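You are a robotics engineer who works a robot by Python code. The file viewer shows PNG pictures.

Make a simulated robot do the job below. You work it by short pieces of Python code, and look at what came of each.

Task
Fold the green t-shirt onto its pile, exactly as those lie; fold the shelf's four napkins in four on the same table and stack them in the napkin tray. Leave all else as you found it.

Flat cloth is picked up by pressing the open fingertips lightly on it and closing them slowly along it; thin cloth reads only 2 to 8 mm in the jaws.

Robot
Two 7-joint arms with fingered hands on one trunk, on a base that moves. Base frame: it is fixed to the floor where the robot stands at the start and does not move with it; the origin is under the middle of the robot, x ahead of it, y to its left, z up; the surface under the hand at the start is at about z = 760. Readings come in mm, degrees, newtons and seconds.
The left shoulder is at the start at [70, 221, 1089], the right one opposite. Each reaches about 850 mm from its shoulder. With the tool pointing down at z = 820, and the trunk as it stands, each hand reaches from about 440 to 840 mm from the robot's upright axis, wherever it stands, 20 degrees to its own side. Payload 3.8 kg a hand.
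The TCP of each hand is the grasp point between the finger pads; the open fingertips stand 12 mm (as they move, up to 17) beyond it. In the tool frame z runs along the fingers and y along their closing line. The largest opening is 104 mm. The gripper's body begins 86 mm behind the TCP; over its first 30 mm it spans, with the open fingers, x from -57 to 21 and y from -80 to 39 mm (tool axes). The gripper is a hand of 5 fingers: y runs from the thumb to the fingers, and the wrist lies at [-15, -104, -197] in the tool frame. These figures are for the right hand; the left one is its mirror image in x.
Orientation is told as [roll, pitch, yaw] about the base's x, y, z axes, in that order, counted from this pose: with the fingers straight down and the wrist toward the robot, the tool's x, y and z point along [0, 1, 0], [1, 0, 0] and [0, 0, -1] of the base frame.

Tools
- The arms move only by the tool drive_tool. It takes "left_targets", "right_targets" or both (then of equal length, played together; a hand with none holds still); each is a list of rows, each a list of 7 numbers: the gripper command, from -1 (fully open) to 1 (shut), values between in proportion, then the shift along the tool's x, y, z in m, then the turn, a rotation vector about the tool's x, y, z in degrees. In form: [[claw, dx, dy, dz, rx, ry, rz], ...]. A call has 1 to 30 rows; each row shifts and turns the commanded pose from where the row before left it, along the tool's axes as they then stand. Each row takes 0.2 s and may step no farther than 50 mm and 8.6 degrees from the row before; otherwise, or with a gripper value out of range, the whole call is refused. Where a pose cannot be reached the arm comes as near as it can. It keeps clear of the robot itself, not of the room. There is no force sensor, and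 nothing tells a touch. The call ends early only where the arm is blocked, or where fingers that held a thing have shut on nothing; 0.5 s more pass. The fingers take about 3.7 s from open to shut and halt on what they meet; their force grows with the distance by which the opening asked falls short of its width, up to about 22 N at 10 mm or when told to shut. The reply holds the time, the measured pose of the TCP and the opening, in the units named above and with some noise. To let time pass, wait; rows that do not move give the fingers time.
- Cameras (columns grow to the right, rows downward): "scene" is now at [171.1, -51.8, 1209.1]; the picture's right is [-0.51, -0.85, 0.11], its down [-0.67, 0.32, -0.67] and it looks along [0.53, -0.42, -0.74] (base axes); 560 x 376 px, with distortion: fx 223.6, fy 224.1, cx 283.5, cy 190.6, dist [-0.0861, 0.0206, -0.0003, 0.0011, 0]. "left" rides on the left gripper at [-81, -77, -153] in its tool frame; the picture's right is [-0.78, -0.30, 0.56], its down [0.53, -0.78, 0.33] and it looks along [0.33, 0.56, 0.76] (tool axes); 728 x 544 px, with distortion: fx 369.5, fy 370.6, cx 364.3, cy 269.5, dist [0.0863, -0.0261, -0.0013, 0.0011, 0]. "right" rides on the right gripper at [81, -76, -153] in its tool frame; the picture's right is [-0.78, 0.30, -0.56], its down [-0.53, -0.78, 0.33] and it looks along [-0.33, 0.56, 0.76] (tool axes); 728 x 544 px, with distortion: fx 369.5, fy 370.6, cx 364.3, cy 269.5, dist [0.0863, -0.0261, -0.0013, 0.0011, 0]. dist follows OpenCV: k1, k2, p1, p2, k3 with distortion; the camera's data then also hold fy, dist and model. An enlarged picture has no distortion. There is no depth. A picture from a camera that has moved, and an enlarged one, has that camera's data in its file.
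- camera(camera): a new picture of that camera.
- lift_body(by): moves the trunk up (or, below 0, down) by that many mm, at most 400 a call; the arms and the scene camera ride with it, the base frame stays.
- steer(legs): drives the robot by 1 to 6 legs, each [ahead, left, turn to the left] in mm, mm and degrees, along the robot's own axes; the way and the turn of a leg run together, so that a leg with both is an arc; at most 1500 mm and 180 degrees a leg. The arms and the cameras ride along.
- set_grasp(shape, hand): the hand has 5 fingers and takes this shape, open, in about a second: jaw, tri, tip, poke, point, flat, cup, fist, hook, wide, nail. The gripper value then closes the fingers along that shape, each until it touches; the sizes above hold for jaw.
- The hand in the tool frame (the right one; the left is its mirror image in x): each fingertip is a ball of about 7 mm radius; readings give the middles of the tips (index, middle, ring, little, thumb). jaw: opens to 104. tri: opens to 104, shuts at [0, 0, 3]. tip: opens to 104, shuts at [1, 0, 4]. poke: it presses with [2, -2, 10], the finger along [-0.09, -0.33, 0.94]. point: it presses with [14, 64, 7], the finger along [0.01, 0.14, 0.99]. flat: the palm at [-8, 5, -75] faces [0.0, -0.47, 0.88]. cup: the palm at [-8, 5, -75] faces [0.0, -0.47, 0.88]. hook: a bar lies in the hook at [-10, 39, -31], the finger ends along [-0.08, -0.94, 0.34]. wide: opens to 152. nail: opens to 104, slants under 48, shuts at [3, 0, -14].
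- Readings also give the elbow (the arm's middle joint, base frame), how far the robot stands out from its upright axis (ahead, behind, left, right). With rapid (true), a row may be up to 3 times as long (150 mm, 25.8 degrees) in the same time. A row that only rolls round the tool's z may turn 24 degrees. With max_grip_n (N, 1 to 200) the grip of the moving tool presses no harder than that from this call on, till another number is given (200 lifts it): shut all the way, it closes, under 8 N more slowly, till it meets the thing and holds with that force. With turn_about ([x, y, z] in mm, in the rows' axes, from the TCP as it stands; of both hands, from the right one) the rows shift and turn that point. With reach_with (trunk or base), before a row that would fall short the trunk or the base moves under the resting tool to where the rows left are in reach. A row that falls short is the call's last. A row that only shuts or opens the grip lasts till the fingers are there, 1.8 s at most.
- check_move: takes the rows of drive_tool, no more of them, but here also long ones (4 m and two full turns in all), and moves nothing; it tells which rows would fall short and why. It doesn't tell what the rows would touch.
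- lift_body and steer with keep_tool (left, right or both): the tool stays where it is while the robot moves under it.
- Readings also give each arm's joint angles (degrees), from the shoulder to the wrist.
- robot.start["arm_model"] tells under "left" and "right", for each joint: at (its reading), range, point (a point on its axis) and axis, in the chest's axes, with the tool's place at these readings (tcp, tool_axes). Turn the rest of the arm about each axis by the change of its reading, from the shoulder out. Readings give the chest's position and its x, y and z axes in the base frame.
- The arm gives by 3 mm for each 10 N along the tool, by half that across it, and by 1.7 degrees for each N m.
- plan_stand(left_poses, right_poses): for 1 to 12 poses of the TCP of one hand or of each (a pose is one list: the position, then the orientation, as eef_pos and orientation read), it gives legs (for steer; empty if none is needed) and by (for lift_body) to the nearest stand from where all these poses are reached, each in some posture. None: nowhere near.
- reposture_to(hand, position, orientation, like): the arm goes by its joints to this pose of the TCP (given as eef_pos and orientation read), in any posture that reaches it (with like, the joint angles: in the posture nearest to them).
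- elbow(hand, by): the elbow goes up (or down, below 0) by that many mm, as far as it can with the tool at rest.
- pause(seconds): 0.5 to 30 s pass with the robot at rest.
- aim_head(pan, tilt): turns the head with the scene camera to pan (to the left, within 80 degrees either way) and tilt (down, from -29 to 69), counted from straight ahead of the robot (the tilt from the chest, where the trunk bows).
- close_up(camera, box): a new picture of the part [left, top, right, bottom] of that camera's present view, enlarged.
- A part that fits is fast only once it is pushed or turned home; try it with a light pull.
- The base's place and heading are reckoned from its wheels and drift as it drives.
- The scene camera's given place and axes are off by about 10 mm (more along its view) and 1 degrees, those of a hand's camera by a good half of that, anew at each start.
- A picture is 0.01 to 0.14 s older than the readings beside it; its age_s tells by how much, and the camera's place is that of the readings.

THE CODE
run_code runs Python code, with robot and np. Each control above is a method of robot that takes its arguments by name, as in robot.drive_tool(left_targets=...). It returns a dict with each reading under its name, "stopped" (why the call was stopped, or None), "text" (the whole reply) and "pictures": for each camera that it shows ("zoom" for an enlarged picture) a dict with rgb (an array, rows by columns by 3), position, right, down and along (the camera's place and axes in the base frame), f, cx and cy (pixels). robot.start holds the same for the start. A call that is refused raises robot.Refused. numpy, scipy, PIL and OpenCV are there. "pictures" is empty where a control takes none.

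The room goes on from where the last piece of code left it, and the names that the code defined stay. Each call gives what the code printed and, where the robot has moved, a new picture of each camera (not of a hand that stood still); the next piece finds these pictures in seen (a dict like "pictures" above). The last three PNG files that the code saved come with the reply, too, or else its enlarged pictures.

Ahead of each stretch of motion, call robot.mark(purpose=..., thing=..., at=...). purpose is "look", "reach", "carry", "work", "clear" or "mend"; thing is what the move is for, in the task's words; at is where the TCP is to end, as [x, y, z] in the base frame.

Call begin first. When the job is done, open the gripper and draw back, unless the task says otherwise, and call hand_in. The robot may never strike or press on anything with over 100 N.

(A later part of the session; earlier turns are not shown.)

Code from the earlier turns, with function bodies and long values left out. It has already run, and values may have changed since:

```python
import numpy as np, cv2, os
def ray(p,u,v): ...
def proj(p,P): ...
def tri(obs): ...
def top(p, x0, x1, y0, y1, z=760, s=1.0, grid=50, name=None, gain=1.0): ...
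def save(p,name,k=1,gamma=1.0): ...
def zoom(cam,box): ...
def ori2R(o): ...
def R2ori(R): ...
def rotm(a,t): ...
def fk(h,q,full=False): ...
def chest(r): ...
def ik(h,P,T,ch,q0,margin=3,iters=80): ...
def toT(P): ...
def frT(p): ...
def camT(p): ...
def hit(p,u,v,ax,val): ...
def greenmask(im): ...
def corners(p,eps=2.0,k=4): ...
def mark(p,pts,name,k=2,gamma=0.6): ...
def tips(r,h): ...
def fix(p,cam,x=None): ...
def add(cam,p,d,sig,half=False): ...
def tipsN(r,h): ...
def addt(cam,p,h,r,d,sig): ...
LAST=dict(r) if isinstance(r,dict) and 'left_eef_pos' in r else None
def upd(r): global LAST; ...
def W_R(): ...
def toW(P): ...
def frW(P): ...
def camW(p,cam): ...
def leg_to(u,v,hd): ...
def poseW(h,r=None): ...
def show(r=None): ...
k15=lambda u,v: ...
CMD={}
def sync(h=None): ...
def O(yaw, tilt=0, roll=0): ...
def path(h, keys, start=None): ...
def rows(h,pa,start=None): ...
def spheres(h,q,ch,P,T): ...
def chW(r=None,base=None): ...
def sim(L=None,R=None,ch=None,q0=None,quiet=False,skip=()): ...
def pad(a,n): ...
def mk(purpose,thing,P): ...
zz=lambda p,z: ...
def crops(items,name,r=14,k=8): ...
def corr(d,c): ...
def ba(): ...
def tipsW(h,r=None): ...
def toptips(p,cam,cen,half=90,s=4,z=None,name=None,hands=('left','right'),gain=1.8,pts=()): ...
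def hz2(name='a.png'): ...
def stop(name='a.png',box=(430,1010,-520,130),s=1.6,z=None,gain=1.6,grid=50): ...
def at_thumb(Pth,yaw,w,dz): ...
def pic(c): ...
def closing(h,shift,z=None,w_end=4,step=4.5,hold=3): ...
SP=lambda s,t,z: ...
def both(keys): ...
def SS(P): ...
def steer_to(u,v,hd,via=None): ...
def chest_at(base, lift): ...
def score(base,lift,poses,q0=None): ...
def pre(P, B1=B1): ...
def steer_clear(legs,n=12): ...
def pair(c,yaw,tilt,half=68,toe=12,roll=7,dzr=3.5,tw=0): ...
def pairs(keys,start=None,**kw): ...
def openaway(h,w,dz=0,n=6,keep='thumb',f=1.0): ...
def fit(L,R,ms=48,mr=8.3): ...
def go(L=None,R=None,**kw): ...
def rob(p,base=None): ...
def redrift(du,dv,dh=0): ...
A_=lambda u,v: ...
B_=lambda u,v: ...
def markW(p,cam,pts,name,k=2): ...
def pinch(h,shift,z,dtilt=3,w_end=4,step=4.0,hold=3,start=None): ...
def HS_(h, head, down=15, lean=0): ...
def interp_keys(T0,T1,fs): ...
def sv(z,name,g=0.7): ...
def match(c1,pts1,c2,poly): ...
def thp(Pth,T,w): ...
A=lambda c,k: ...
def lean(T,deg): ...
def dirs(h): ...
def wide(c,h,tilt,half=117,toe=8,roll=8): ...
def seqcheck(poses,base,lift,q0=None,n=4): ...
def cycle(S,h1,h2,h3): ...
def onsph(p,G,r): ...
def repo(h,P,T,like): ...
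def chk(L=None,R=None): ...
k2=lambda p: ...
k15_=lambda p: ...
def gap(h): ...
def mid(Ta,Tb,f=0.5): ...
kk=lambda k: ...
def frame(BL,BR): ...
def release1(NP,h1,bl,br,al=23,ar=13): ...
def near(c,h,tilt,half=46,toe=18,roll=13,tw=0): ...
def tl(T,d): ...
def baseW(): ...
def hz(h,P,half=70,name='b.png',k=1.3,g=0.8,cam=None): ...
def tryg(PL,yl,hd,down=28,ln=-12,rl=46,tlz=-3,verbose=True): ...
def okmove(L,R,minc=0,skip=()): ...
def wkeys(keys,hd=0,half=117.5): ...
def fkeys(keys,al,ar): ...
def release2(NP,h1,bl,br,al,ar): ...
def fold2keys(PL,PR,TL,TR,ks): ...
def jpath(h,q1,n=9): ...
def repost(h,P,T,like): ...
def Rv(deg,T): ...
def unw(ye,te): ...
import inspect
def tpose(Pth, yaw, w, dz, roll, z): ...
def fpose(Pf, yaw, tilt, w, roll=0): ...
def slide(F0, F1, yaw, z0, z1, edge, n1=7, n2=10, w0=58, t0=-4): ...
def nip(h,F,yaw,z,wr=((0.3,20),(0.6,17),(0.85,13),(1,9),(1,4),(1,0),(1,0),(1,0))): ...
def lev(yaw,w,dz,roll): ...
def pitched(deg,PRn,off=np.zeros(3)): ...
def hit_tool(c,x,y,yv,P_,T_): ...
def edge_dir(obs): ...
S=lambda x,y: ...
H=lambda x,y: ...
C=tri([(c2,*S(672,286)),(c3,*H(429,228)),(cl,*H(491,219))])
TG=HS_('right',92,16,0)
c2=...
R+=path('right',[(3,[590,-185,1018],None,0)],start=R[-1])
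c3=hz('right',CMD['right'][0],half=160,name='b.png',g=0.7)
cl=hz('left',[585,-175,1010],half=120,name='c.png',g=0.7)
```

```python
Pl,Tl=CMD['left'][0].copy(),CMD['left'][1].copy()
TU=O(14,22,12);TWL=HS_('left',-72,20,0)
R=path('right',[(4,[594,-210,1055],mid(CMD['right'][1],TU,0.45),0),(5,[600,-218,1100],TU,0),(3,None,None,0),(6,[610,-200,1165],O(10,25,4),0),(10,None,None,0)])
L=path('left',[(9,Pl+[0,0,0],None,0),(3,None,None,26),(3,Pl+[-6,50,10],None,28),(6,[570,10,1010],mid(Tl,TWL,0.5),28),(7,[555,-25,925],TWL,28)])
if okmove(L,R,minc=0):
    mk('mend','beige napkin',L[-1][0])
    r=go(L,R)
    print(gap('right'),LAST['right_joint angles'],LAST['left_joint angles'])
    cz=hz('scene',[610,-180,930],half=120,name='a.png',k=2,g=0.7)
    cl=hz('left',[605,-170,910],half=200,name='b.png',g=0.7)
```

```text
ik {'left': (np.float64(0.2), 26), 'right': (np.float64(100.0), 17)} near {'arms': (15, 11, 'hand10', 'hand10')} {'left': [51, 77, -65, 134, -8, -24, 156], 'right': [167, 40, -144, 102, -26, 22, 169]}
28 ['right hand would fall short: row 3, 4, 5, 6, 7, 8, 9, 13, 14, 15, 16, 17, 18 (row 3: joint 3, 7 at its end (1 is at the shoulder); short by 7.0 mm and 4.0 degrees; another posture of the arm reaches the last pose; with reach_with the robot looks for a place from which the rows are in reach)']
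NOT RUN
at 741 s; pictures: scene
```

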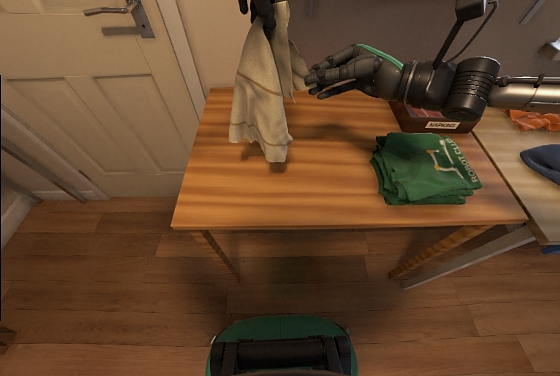

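```python
print(LAST['right_elbow'],LAST['left_elbow'],LAST['right_joint angles'],chW()[0])
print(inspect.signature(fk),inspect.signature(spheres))
for q0 in ([23,34,-8,99,84,-42,20],[55,40,-45,110,75,-40,40],[75,55,-70,115,65,-25,70]):
    q,e=ik('right',*CMD['right'][:2],chW(),np.array(q0,float),iters=120);S_=spheres('right',q,chW(),*CMD['right'][:2])
    print(q.round(),round(e,1),[(nm,p.round().tolist()) for p,r_,nm in S_ if 'elb' in nm][:2])
    sim(L,R,q0={'right':q})
print([nm for p,r_,nm in S_])
```

```text
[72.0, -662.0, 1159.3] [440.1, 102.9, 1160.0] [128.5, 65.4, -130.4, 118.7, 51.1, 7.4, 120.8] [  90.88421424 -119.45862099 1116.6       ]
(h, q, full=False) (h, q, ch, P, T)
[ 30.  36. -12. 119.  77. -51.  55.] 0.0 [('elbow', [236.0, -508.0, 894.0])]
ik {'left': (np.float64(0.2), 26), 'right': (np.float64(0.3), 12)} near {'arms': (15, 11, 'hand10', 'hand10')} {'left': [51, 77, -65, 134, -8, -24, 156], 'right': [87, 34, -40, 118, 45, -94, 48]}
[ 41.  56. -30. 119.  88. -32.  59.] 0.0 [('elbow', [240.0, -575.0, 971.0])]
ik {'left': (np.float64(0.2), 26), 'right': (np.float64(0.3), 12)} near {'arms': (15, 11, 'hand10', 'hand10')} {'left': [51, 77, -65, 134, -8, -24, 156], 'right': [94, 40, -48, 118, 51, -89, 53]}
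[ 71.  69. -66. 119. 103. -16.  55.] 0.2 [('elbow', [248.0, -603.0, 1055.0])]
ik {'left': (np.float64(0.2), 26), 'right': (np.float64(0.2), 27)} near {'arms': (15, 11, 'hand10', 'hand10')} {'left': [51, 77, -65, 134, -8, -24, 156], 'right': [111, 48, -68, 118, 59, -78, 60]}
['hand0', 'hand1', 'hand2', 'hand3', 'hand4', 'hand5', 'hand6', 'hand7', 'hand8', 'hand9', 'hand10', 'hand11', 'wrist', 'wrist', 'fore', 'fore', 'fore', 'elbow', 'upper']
at 741 s; pictures: none, as the robot has not moved
```

```python
mk('mend','beige napkin',CMD['right'][0])
r=upd(robot.elbow(hand='right',by=-190));print(LAST['right_joint angles'],LAST['right_elbow'],(poseW('right')[0]-CMD['right'][0]).round(1),gap('right'))
sync('right');CMD['right'][2]=0
R=path('right',[(4,[594,-210,1055],mid(CMD['right'][1],TU,0.45),0),(5,[600,-218,1100],TU,0),(3,None,None,0),(6,[610,-200,1165],O(10,25,4),0),(10,None,None,0)])
L=path('left',[(9,Pl+[0,0,0],None,0),(3,None,None,26),(3,Pl+[-6,50,10],None,28),(6,[570,10,1010],mid(Tl,TWL,0.5),28),(7,[555,-25,925],TWL,28)])
if okmove(L,R,minc=0):
    mk('mend','beige napkin',L[-1][0])
    r=go(L,R)
    print(gap('right'),LAST['right_joint angles'],LAST['left_joint angles'])
    cz=hz('scene',[610,-180,930],half=120,name='a.png',k=2,g=0.7)
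    cl=hz('left',[605,-170,910],half=200,name='b.png',g=0.7)
```

```text
[117.8, 68.2, -117.8, 118.8, 4.6, 4.6, 164.4] [67.9, -666.1, 1134.8] [0.3 0.3 0.3] [10.1 14.2]
ik {'left': (np.float64(0.2), 26), 'right': (np.float64(99.9), 17)} near {'arms': (15, 11, 'hand10', 'hand10')} {'left': [51, 77, -65, 134, -7, -24, 156], 'right': [167, 40, -144, 102, -26, 22, 169]}
28 ['right hand would fall short: row 3, 4, 5, 6, 7, 8, 9, 13, 14, 15, 16, 17, 18 (row 3: joint 3, 7 at its end (1 is at the shoulder); short by 7.0 mm and 4.0 degrees; another posture of the arm reaches the last pose; with reach_with the robot looks for a place from which the rows are in reach)']
NOT RUN
at 743 s; pictures: scene
```

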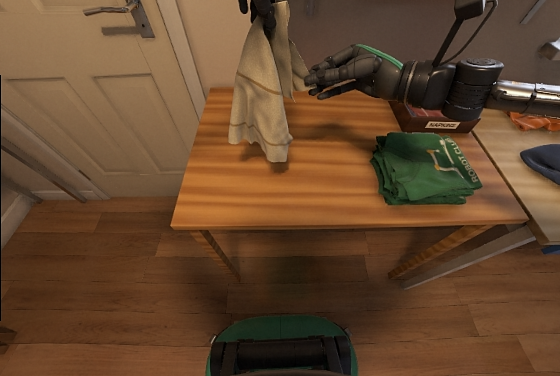

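```python
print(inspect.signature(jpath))
PU=np.array([610,-200,1165.]);TU=O(10,25,4)
ch=chW();q0=np.array(LAST['right_joint angles'])
for like in ([87,34,-40,118,45,-94,48],[94,40,-48,118,51,-89,53],[111,48,-68,118,59,-78,60]):
    q1,e=ik('right',PU,TU,ch,np.array(like,float));print(q1.round(),round(e,1))
    for f in np.linspace(0,1,6):
        p,t=fk('right',q0+(q1-q0)*f);print('   ',(ch[1]@p+ch[0]).round(),(ch[1]@t)[:,2].round(2))
```

```text
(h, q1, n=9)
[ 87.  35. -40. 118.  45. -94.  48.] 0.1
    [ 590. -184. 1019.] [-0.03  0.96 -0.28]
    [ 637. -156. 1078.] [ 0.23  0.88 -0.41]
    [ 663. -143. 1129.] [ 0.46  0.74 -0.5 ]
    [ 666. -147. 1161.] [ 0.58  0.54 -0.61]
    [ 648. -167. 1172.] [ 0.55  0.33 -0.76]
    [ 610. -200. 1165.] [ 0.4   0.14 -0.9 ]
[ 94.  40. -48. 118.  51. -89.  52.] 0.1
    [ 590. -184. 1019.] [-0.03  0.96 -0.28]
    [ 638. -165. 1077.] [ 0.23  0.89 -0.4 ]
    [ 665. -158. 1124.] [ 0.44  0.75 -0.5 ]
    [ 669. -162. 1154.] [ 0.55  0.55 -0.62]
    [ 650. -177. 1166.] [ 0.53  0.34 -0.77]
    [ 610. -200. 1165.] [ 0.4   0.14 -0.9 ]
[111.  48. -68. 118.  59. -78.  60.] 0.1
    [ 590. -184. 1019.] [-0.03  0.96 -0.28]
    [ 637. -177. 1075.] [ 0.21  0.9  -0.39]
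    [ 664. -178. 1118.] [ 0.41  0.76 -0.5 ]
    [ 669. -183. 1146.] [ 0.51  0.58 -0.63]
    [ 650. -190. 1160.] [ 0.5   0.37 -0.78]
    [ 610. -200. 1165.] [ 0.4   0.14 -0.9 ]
at 743 s; pictures: none, as the robot has not moved
```

```python
L=path('left',[(3,None,None,26),(3,Pl+[-8,55,12],None,28),(6,[565,15,1015],mid(Tl,TWL,0.5),28),(7,[555,-15,925],TWL,28)])
if okmove(L,None,minc=0):
    mk('mend','beige napkin',L[-1][0])
    r=go(L,None)
    mk('mend','beige napkin',[600,-200,1165])
    r=repost('right',np.array([600,-200,1165.]),TU,[90,36,-43,118,47,-92,50])
    r=upd(robot.pause(seconds=1.5))
    print(gap('right'),LAST['left_joint angles'])
    cz=hz('scene',[600,-180,930],half=120,name='a.png',k=2,g=0.7)
    cl=hz('left',[600,-170,910],half=200,name='b.png',g=0.7)
```

```text
ik {'left': (np.float64(0.2), 14), 'right': (0, 0)} near {} {'left': [53, 79, -67, 134, -10, -22, 159], 'right': [118, 68, -118, 119, 5, 5, 164]}
19 ['every row is in reach']
left at [554.6 -15.5 925.5] off [-0.4 -0.5  0.5] 0.3 w 26.4
right [ 600.3 -199.7 1164.4] [ 0.3  0.3 -0.6] 0.1 [102.8, 45.7, -57.3, 119.5, 56.1, -84.4, 57.7]
[10.1 13.5] [51.6, 78.9, -65.9, 134.3, -7.8, -22.5, 157.5]
at 755 s; pictures: scene, right, left, a.png, b.png
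```

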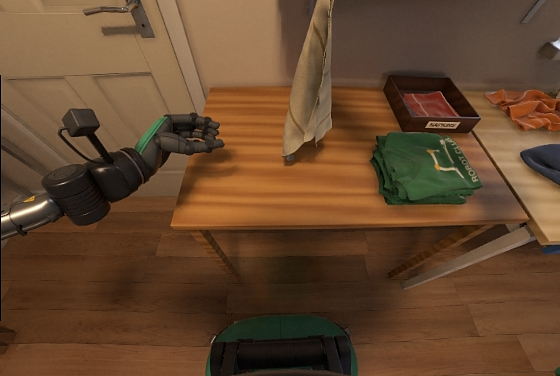

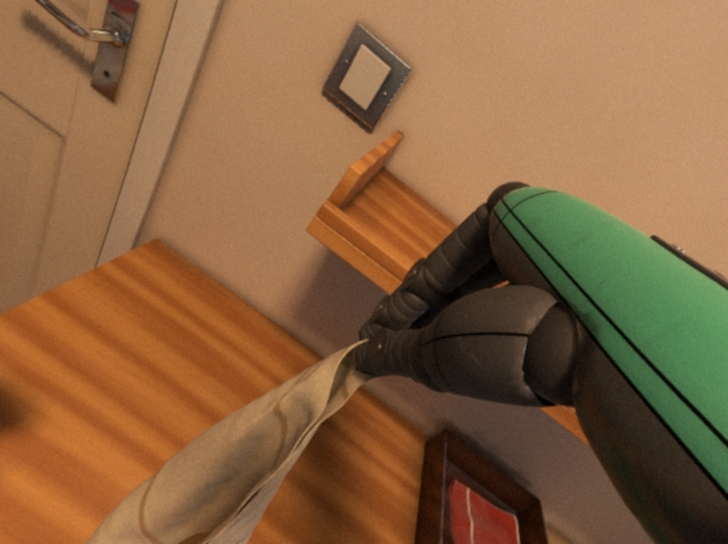

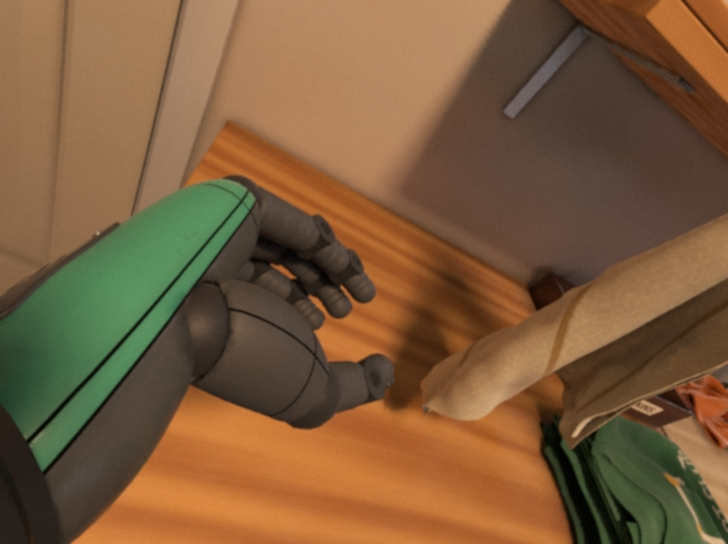

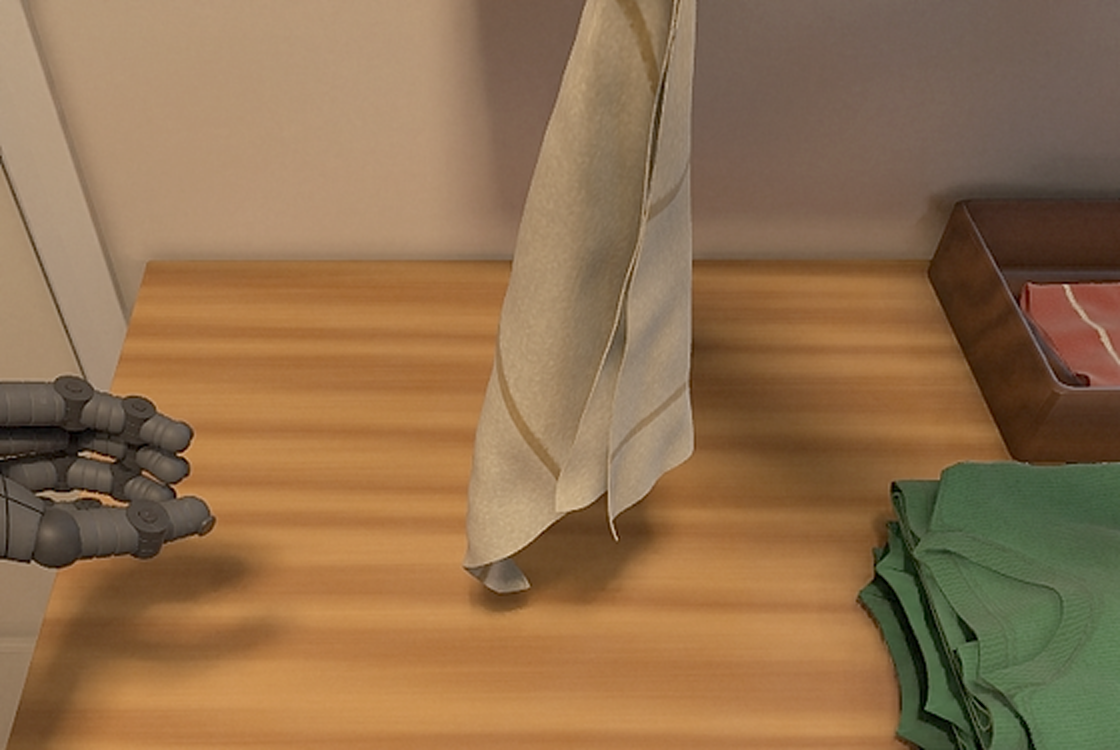

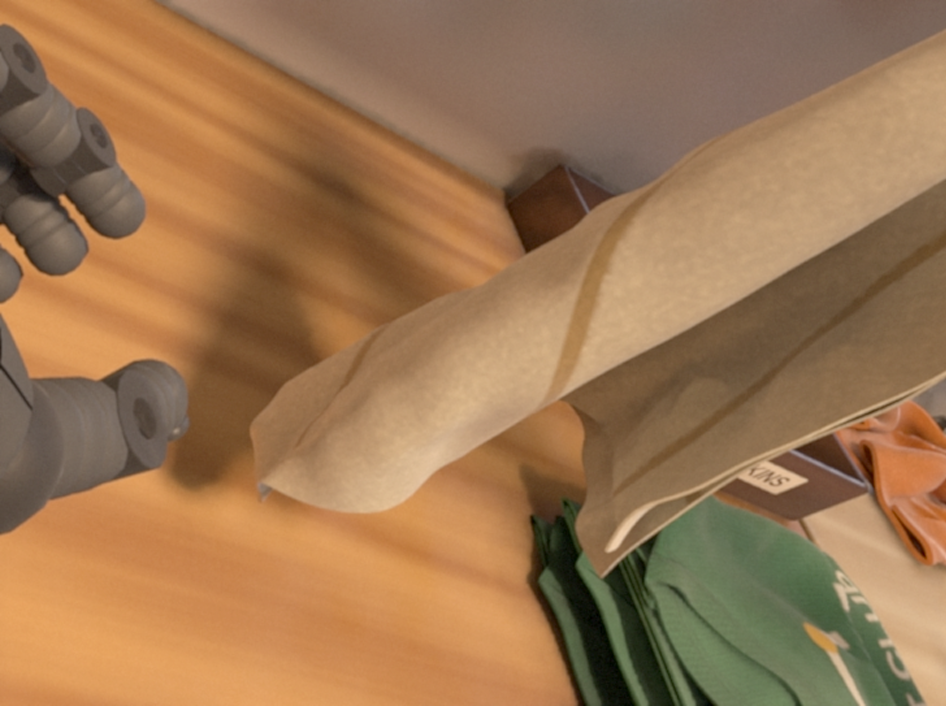

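```python
c2=hz('scene',[565,-190,915],half=36,name='a.png',k=2,g=0.7);c3=hz('left',[565,-190,915],half=80,name='b.png',g=0.7)
print(tri([(cz,*S(560,514)),(cl,*H(608,551))]),tri([(cz,*S(617,540)),(cl,*H(601,576))]))
```

```text
(array([ 537.9, -175.8,  919.4]), [0.9, 0.9]) (array([ 542.3, -203.1,  899.2]), [0.2, 0.2])
at 756 s; pictures: a.png, b.png
```

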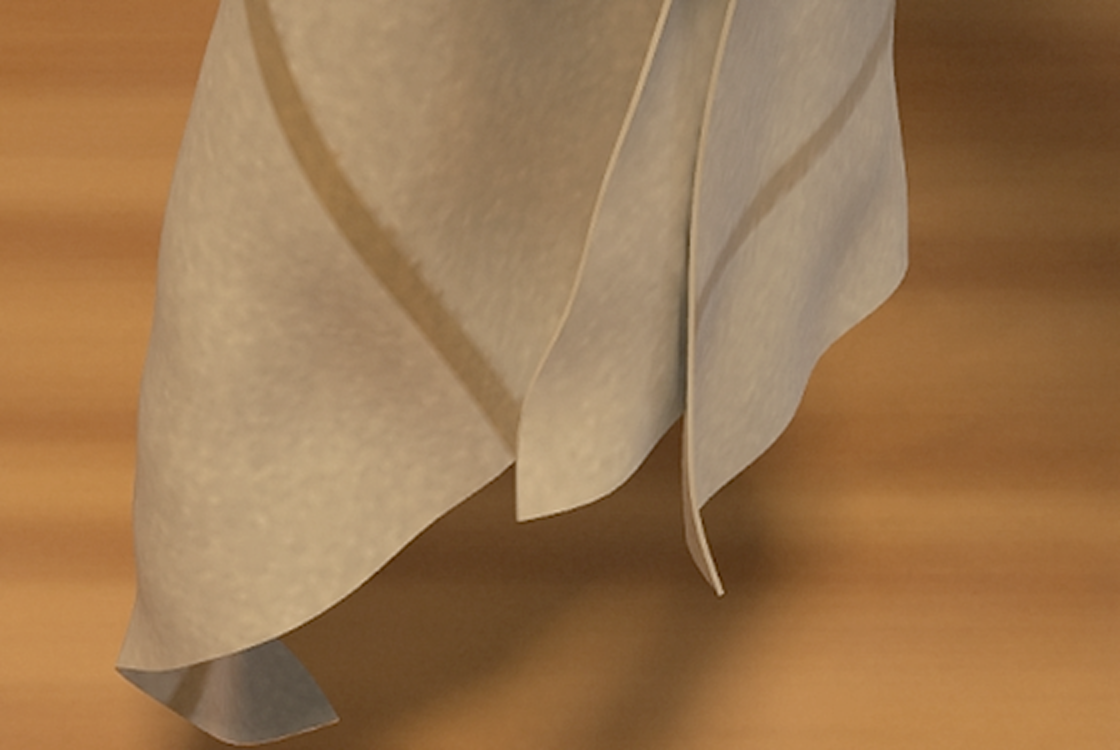

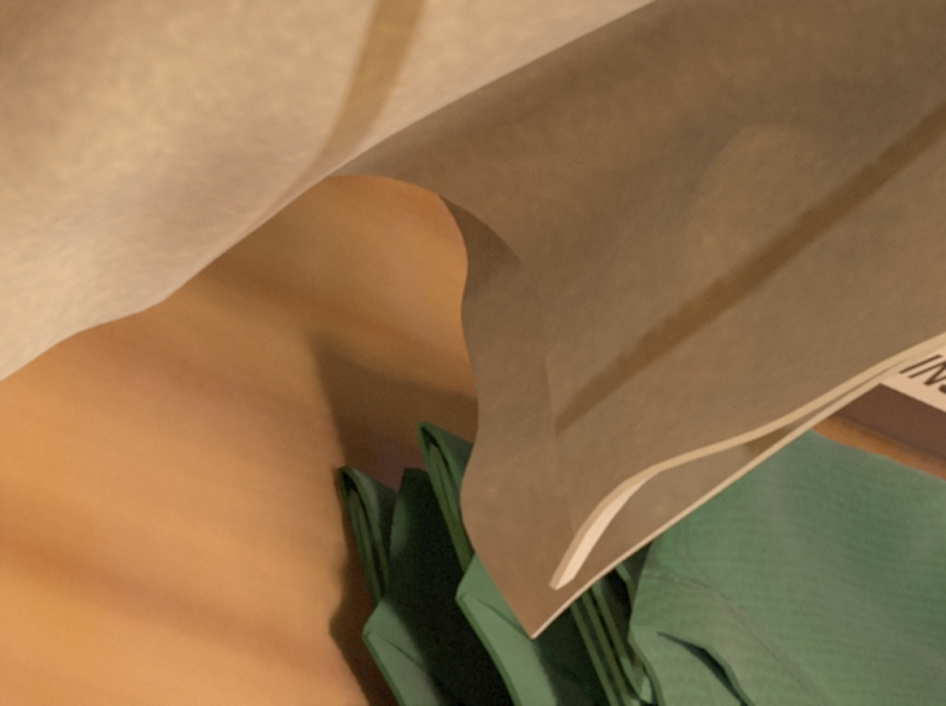

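```python
C=tri([(c2,*S(519,522)),(c3,*H(555,588))]);print(C)
def curve3(cA,ptsA,cB,polyB):
    # points of picture A matched on a polyline of picture B by nearest ray distance
    polyB=np.array(polyB,float);out=[]
    Q=np.vstack([polyB[i]+(polyB[i+1]-polyB[i])*t for i in range(len(polyB)-1) for t in np.linspace(0,1,25)])
    for a in ptsA:
        res=[tri([(cA,*a),(cB,*q)]) for q in Q];k=int(np.argmin([max(e) for p,e in res]));out.append((res[k][0].round().tolist(),max(res[k][1])))
    return out
print('vert edge',curve3(c2,[S(519,430),S(540,370),S(575,290),S(620,150)],c3,[H(555,588),H(575,540),H(610,495),H(660,465),H(790,415),H(940,335)]))
print('bottom edge',curve3(c3,[H(574,530),H(556,430),H(548,340)],c2,[S(519,522),S(570,508),S(610,492),S(640,462),S(685,410)]))
print('LR edge',curve3(c2,[S(690,530),S(686,440),S(692,300),S(705,170)],c3,[H(535,637),H(600,578),H(700,505),H(810,432),H(940,355)]))
for hd in (-35,-50):
    TGL=HS_('left',hd,14,0)
    L=path('left',[(7,[510,-110,940],TGL,18),(4,[549,-180,934],TGL,18)])
    print(hd);okmove(L,None,minc=0)
```

```text
(array([ 537.1, -181.9,  917.2]), [1.3, 1.3])
vert edge [([543.0, -182.0, 928.0], 0.0), ([544.0, -183.0, 937.0], 0.0), ([545.0, -186.0, 947.0], 0.1), ([549.0, -190.0, 962.0], 1.6)]
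bottom edge [([545.0, -193.0, 915.0], 0.0), ([560.0, -205.0, 912.0], 0.0), ([569.0, -207.0, 911.0], 3.8)]
LR edge [([544.0, -205.0, 910.0], 0.1), ([546.0, -203.0, 923.0], 0.0), ([549.0, -201.0, 942.0], 0.1), ([551.0, -201.0, 957.0], 1.4)]
-35
ik {'left': (np.float64(23.6), 3), 'right': (0, 0)} near {} {'left': [48, 18, -77, 122, -37, -96, 154], 'right': [103, 46, -57, 120, 56, -84, 58]}
11 ['left hand would fall short: row 3, 4, 5, 6, 7 (row 3: joint 4 at its end (1 is at the shoulder); short by 15.0 mm and 5.0 degrees; another posture of the arm reaches the last pose; with reach_with the robot looks for a place from which the rows are in reach)']
NOT RUN
-50
ik {'left': (np.float64(21.0), 4), 'right': (0, 0)} near {} {'left': [50, 30, -76, 128, -28, -79, 155], 'right': [103, 46, -57, 120, 56, -84, 58]}
11 ['left hand would fall short: row 3, 4, 5 (row 3: joint 4 at its end (1 is at the shoulder); short by 5.0 mm and 1.0 degrees; another posture of the arm reaches the last pose; with reach_with the robot looks for a place from which the rows are in reach)']
NOT RUN
at 756 s; pictures: scene
```

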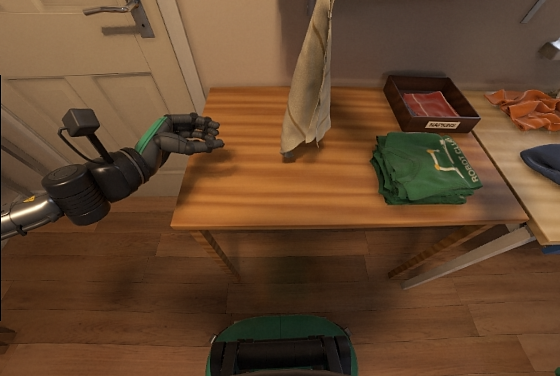

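```python
mk('mend','beige napkin',CMD['left'][0])
r=upd(robot.steer(legs=[leg_to(-10,-144,0)],keep_tool='both'));sync();CMD['right'][2]=0
r=upd(robot.pause(seconds=1.5))
print(baseW().round(1),[(h,poseW(h)[0].round(1),LAST[h+'_joint angles']) for h in CMD])
c2=hz('scene',[560,-190,920],half=32,name='a.png',k=2,g=0.7);c3=hz('left',[560,-190,920],half=80,name='b.png',g=0.7)
```

```text
[ -14.2 -143.3   -0.3] [('left', array([554.4, -14.8, 924.8]), [66.5, 72.5, -75.1, 117.7, 7.2, -13.1, 146.1]), ('right', array([ 599.3, -200.3, 1164.5]), [103.2, 35.2, -61.3, 102.1, 50.7, -78.2, 52.0])]
at 760 s; pictures: scene, a.png, b.png
```

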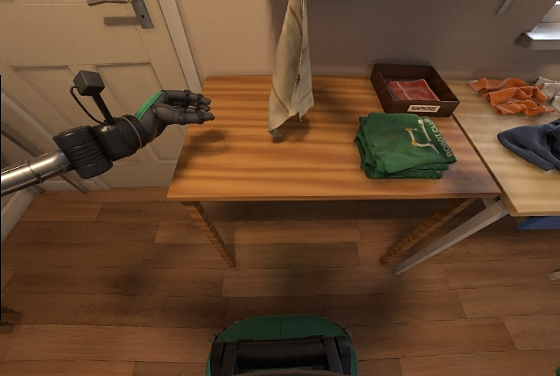

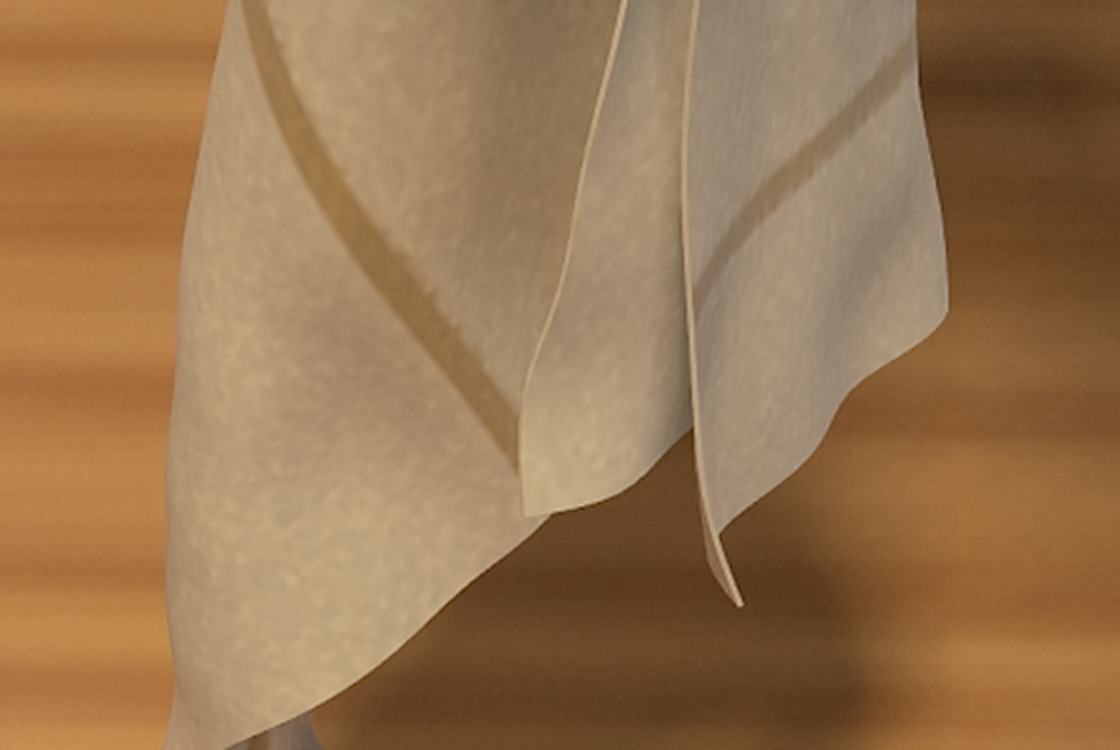

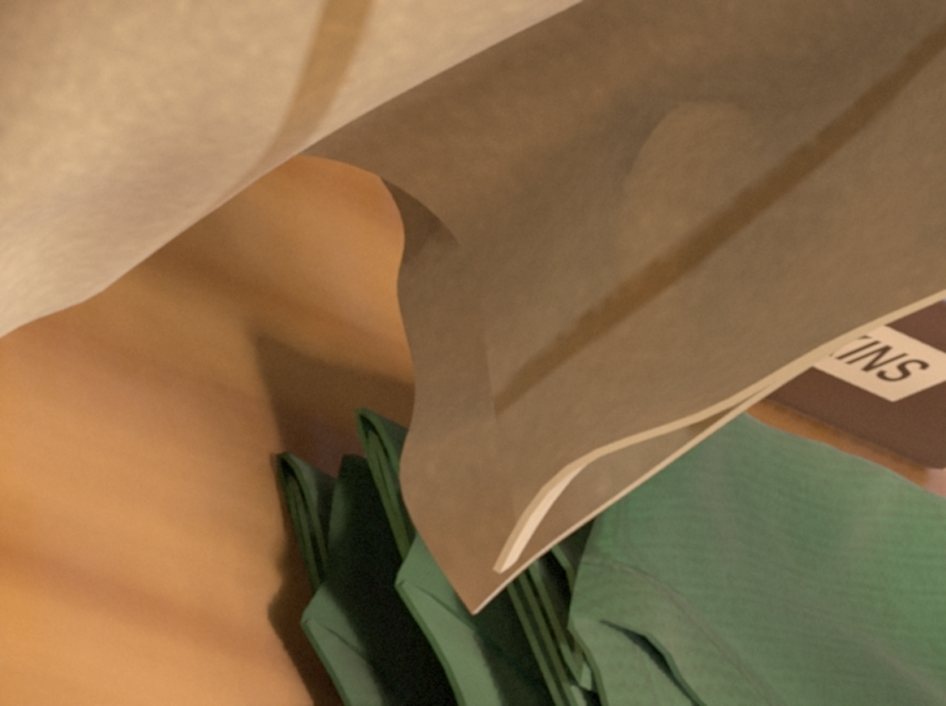

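```python
C=tri([(c2,*S(526,517)),(c3,*H(498,571))]);print(C,tri([(c2,*S(742,606)),(c3,*H(475,613))]))
print('vert edge',curve3(c2,[S(520,430),S(535,360),S(562,280),S(600,120)],c3,[H(498,571),H(520,525),H(555,482),H(600,450),H(720,408),H(860,335),H(944,295)]))
print('bottom edge',curve3(c3,[H(516,520),H(497,415)],c2,[S(526,517),S(575,507),S(622,492),S(650,465),S(692,428)]))
print('LR edge',curve3(c2,[S(708,530),S(698,440),S(688,300),S(686,170)],c3,[H(475,613),H(530,562),H(640,485),H(745,412),H(860,340)]))
for hd in (-30,-42):
    TGL=HS_('left',hd,14,0)
    L=path('left',[(7,[508,-120,940],TGL,18),(4,[549,-180,934],TGL,18)])
    print(hd);okmove(L,None,minc=0)
```

```text
(array([ 537.3, -184.1,  916.1]), [1.5, 1.5]) (array([ 544.4, -212.6,  896.1]), [1.4, 1.4])
vert edge [([543.0, -184.0, 926.0], 0.0), ([544.0, -185.0, 935.0], 0.1), ([545.0, -188.0, 945.0], 0.0), ([548.0, -192.0, 963.0], 0.1)]
bottom edge [([544.0, -192.0, 915.0], 0.0), ([560.0, -205.0, 911.0], 0.0)]
LR edge [([545.0, -208.0, 909.0], 0.1), ([547.0, -206.0, 921.0], 0.1), ([549.0, -204.0, 939.0], 0.0), ([551.0, -202.0, 954.0], 0.7)]
-30
ik {'left': (np.float64(0.2), 1), 'right': (0, 0)} near {} {'left': [53, 19, -72, 112, -31, -91, 157], 'right': [103, 35, -61, 102, 51, -78, 52]}
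11 ['every row is in reach']
-42
ik {'left': (np.float64(0.1), 0), 'right': (0, 0)} near {} {'left': [54, 28, -71, 117, -25, -77, 156], 'right': [103, 35, -61, 102, 51, -78, 52]}
11 ['every row is in reach']
at 760 s; pictures: scene
```

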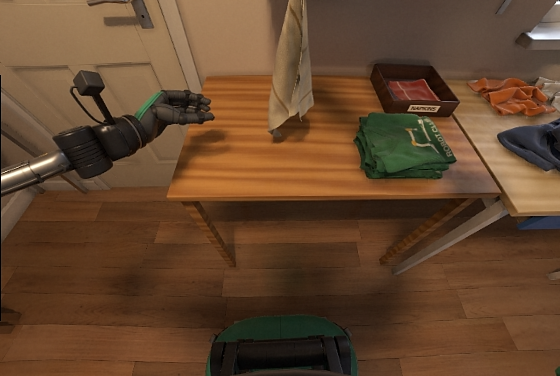

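```python
TGL=HS_('left',-38,14,0)
L=path('left',[(6,thp([492,-150,938],TGL,18),TGL,18),(3,thp([522,-188,934],TGL,18),TGL,18),(3,thp([544,-195,931],TGL,18),TGL,18),(2,thp([551,-198.5,930],TGL,18),TGL,18)])
if okmove(L,None,minc=0):
    mk('mend','beige napkin',L[-1][0])
    r=go(L,None)
    print(tipsW('left').round(),LAST['left_joint angles'])
    c2=hz('scene',[555,-190,925],half=32,name='a.png',k=2,g=0.7);c3=hz('left',[553,-192,928],half=110,name='b.png',g=0.7)
```

```text
ik {'left': (np.float64(0.2), 8), 'right': (0, 0)} near {} {'left': [53, 24, -70, 113, -27, -80, 156], 'right': [103, 35, -61, 102, 51, -78, 52]}
14 ['every row is in reach']
left at [ 559.6 -183.6  931.1] off [0.8 0.1 0.4] 0.1 w 19.2
[[ 574. -174.  936.]
 [ 571. -172.  919.]
 [ 565. -166.  904.]
 [ 554. -155.  892.]
 [ 551. -199.  931.]] [51.7, 23.2, -68.8, 113.4, -27.8, -79.6, 154.9]
at 763 s; pictures: scene, left, a.png, b.png
```

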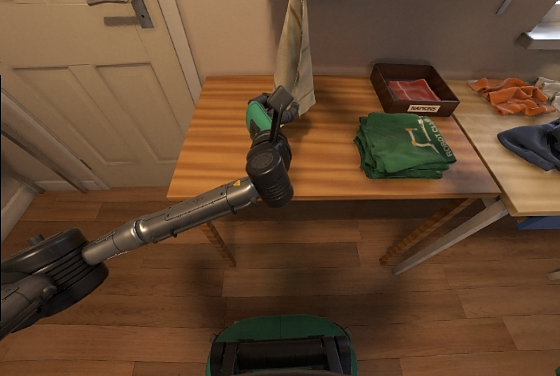

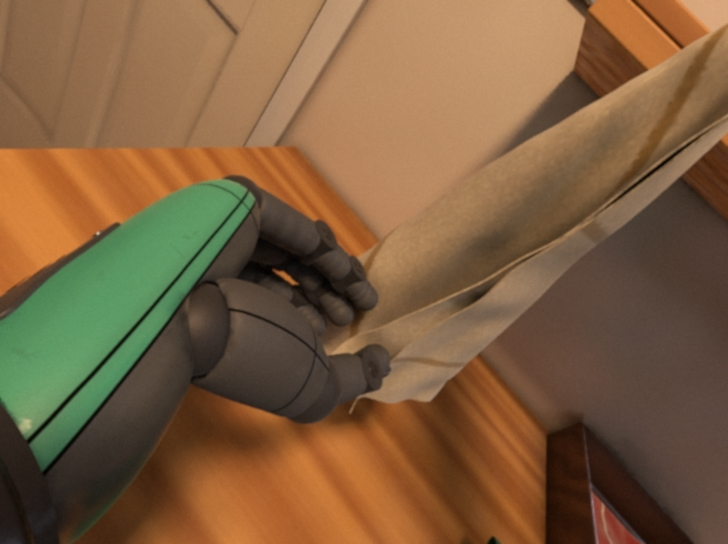

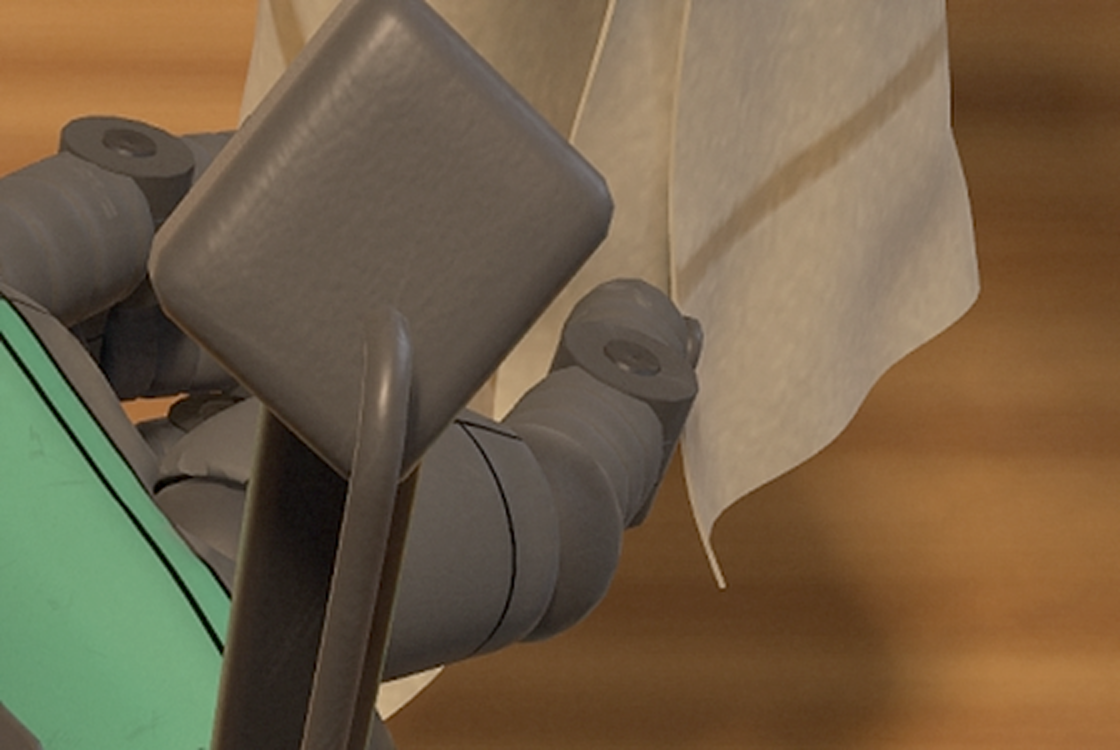

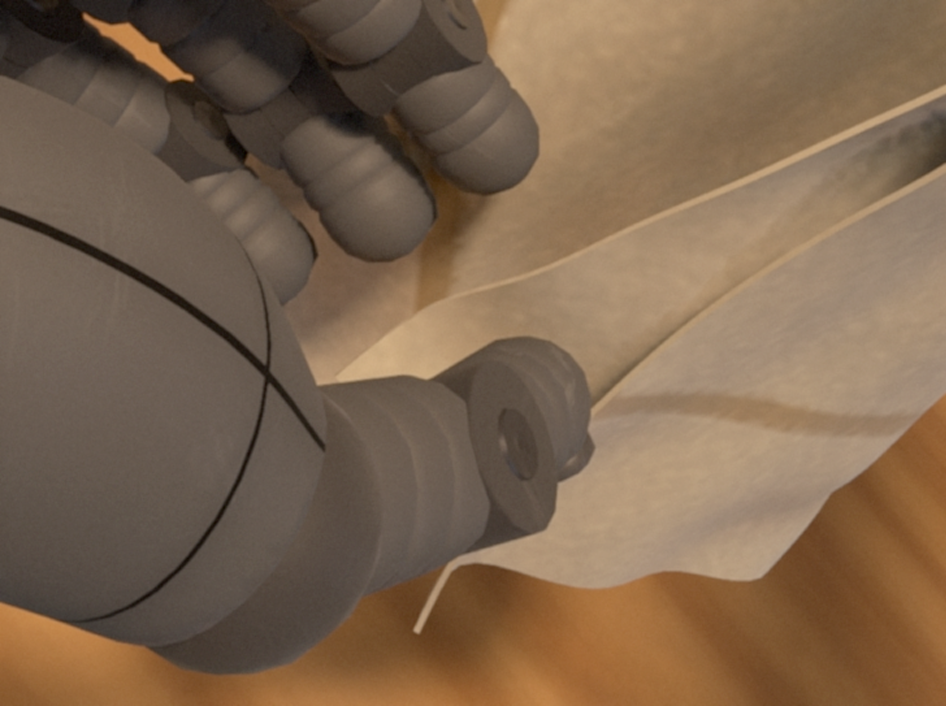

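```python
P0=CMD['left'][0].copy()
L=path('left',[(2,P0+TGL@np.array([0,1.5,3.]),None,14),(3,P0+TGL@np.array([0,-3,6.]),None,3),(3,None,None,0)])
L+=path('left',[(4,L[-1][0]+[-22,42,14],None,0)],start=L[-1])
r=go(L,None,max_grip_n=16)
print(gap('left'),np.array(LAST['left_fingertips']))
c3=hz('left',CMD['left'][0],half=140,name='b.png',g=0.7);c2=hz('scene',[555,-170,935],half=50,name='a.png',k=2,g=0.7)
```

```text
left at [ 540.3 -147.2  943.2] off [ 0.7  0.5 -0.1] 0.1 w 0.0
[10.2 11.2] [[ -6.8   3.8   5.3]
 [ 11.1   2.1   5.6]
 [ 28.4  -1.4   0.4]
 [ 42.6   0.8 -12.2]
 [  1.1  -2.3   3.2]]
at 768 s; pictures: scene, left, b.png, a.png
```

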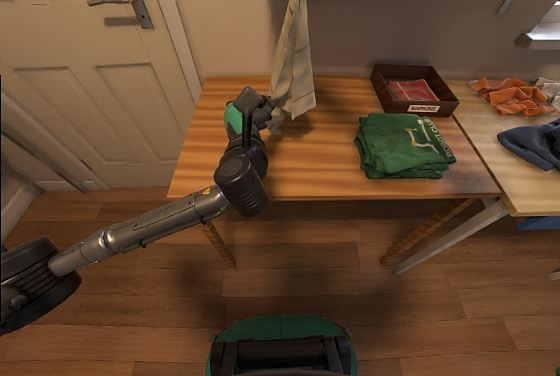

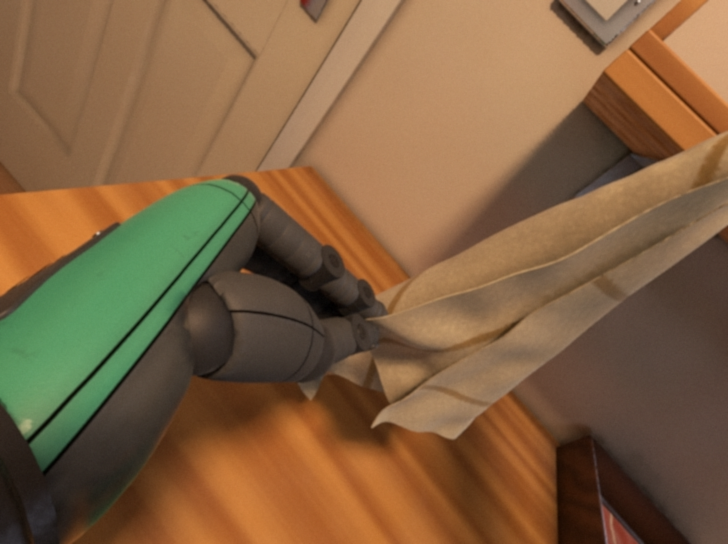

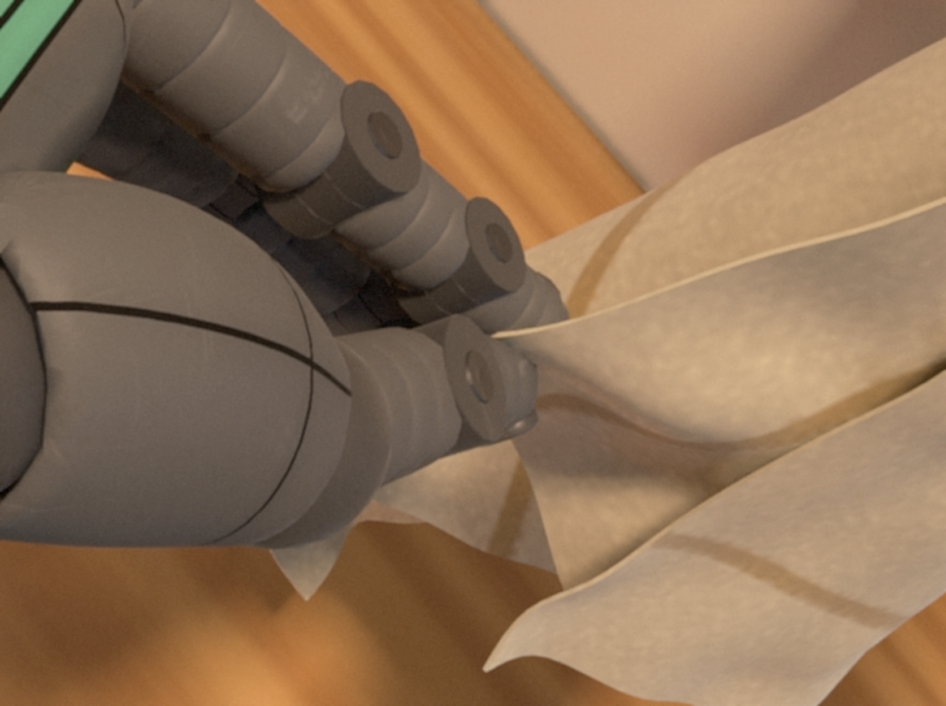

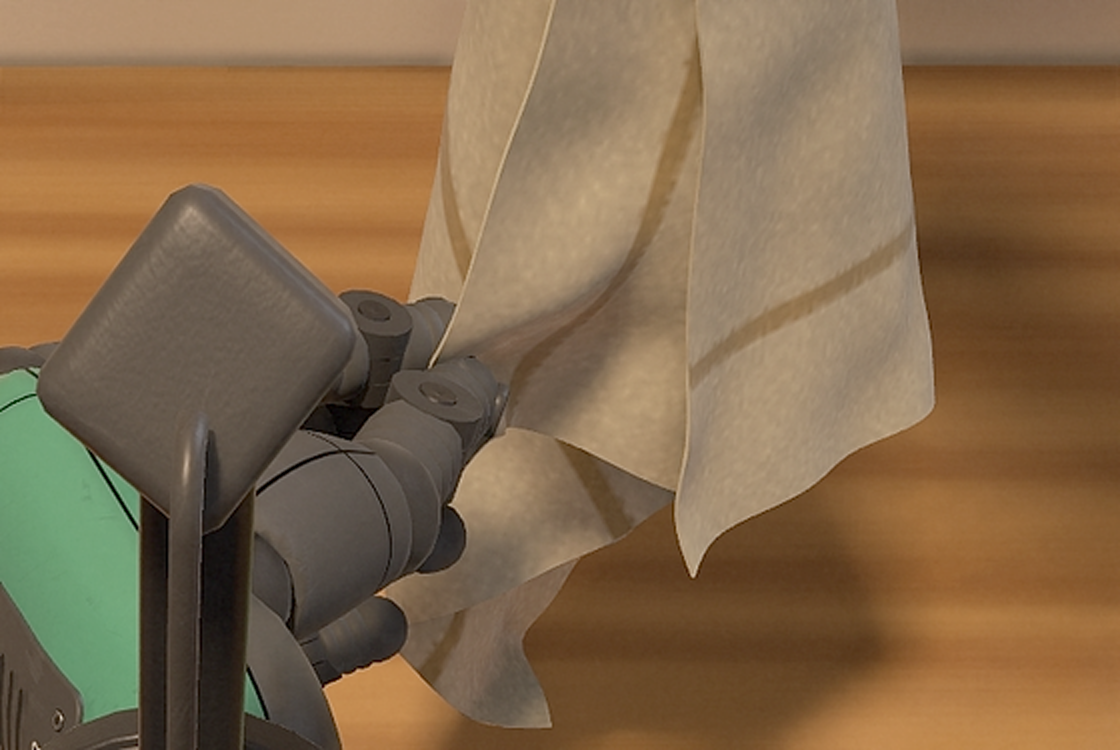

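```python
(a,Ta),(b,Tb)=wide([478,-150,1054],0,6,half=119)
L=path('left',[(5,[525,-85,985],mid(CMD['left'][1],Ta,0.42),0),(5,[495,-42,1038],mid(CMD['left'][1],Ta,0.82),0),(3,a,Ta,0),(3,None,None,0)])
R=path('right',[(5,[555,-232,1130],mid(CMD['right'][1],Tb,0.42),0),(5,[500,-262,1075],mid(CMD['right'][1],Tb,0.82),0),(3,b,Tb,0),(3,None,None,0)])
print([round(np.linalg.norm(x[0]-y[0])) for x,y in zip(L,R)])
if okmove(L,R,minc=0):
    mk('work','beige napkin',a)
    r=go(L,R)
    print(gap('left'),gap('right'),LAST['left_joint angles'],LAST['right_joint angles'])
    cz=hz('scene',[478,-150,950],half=150,name='c.png',k=2,g=0.8)
```

```text
[228, 221, 215, 211, 209, 207, 208, 211, 217, 223, 229, 235, 238, 238, 238, 238]
ik {'left': (np.float64(0.0), 15), 'right': (np.float64(0.3), 5)} near {} {'left': [92, 56, -57, 126, 67, -86, 59], 'right': [92, 56, -57, 125, 68, -85, 59]}
16 ['every row is in reach']
left at [ 478.4  -30.3 1053.9] off [ 0.4  0.7 -0.1] 0.2 w 0.0
right at [ 479.  -268.7 1056.5] off [1.  0.3 0. ] 0.2 w 0.0
[10.3 10.1] [10.2 13.4] [90.9, 55.4, -55.7, 125.8, 67.2, -86.0, 59.1] [92.1, 56.0, -56.5, 125.1, 68.5, -85.3, 58.4]
at 774 s; pictures: scene, right, left, c.png
```

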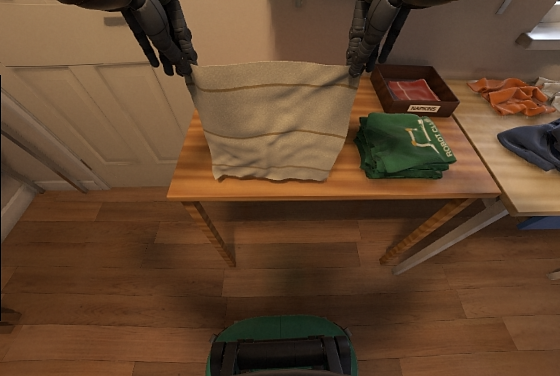

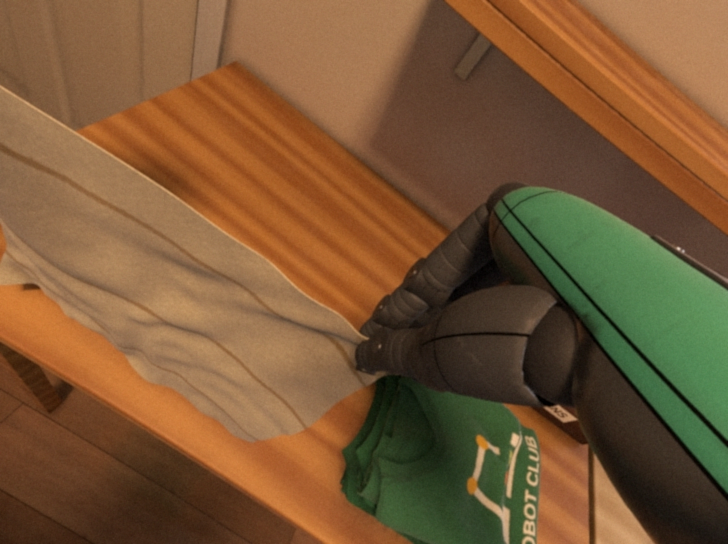

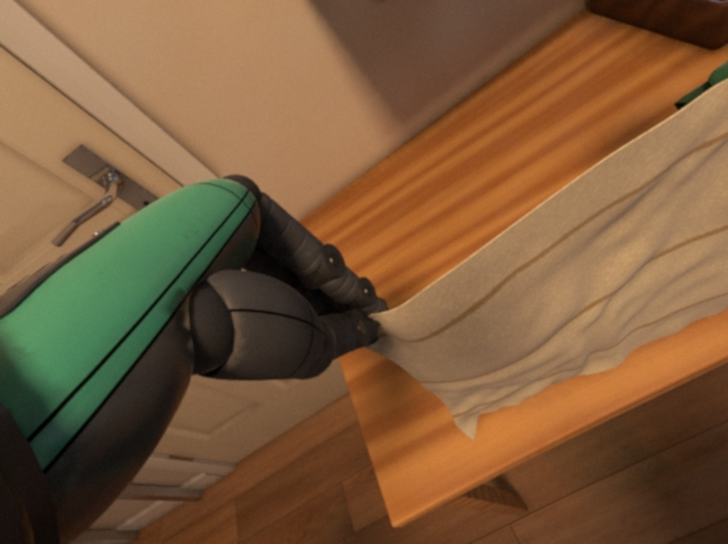

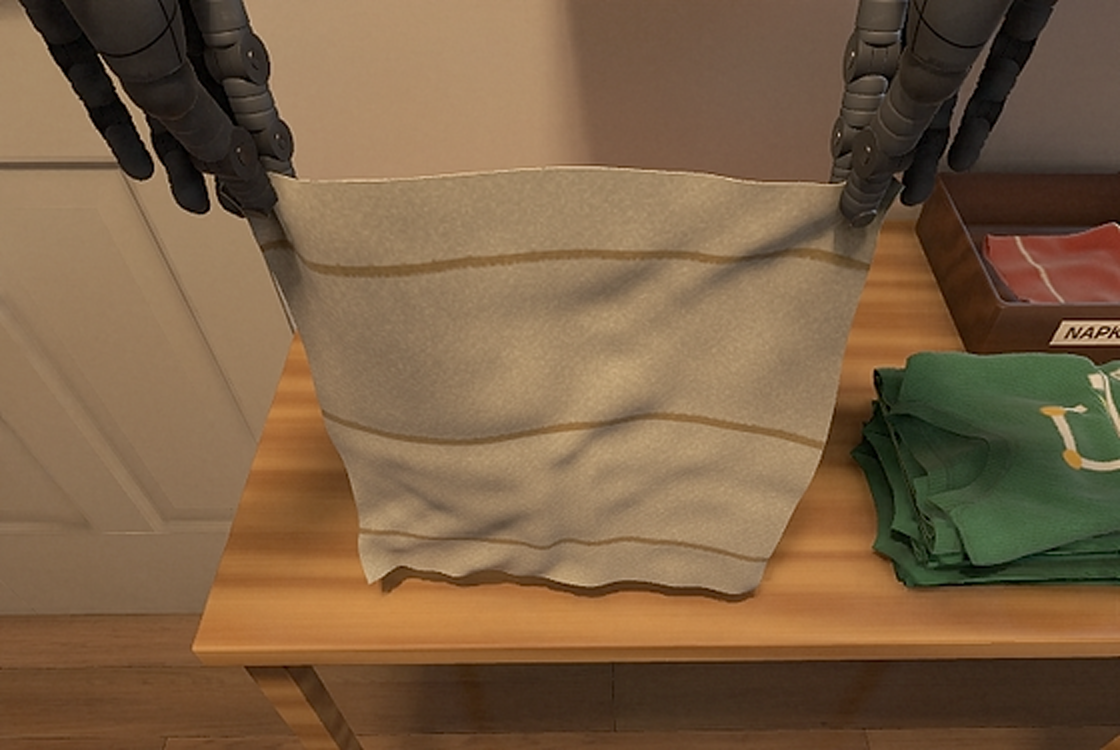

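```python
L,R=wkeys([(3,[415,-146,1046],3),(3,[410,-142,985],3),(2,[440,-140,940],6),(3,[530,-140,890],12),(3,[625,-140,872],16),(3,[712,-140,868],18)],hd=0,half=120)
if okmove(L,R,minc=0,skip=('table',)):
    mk('work','beige napkin',L[-1][0])
    r=go(L,R)
    print(gap('left'),gap('right'))
    cs=stop('c.png',box=(430,760,-360,40),s=2.3)
    c3=hz('left',CMD['left'][0],half=110,name='a.png',g=0.7);c4=hz('right',CMD['right'][0],half=110,name='b.png',g=0.7)
```

```text
ik {'left': (np.float64(2.7), 6), 'right': (np.float64(0.2), 2)} near {} {'left': [78, 37, -70, 79, 42, -42, 45], 'right': [79, 35, -72, 78, 42, -42, 47]}
17 ['every row is in reach']
left at [712.6 -20.5 867.9] off [ 0.6 -0.5 -0.1] 0.2 w 0.0
right at [ 712.9 -259.1  870.1] off [ 0.9  0.9 -0.4] 0.3 w 0.0
[11.9 11.2] [ 9.  13.4]
at 782 s; pictures: scene, right, left, c.png, a.png, b.png
```

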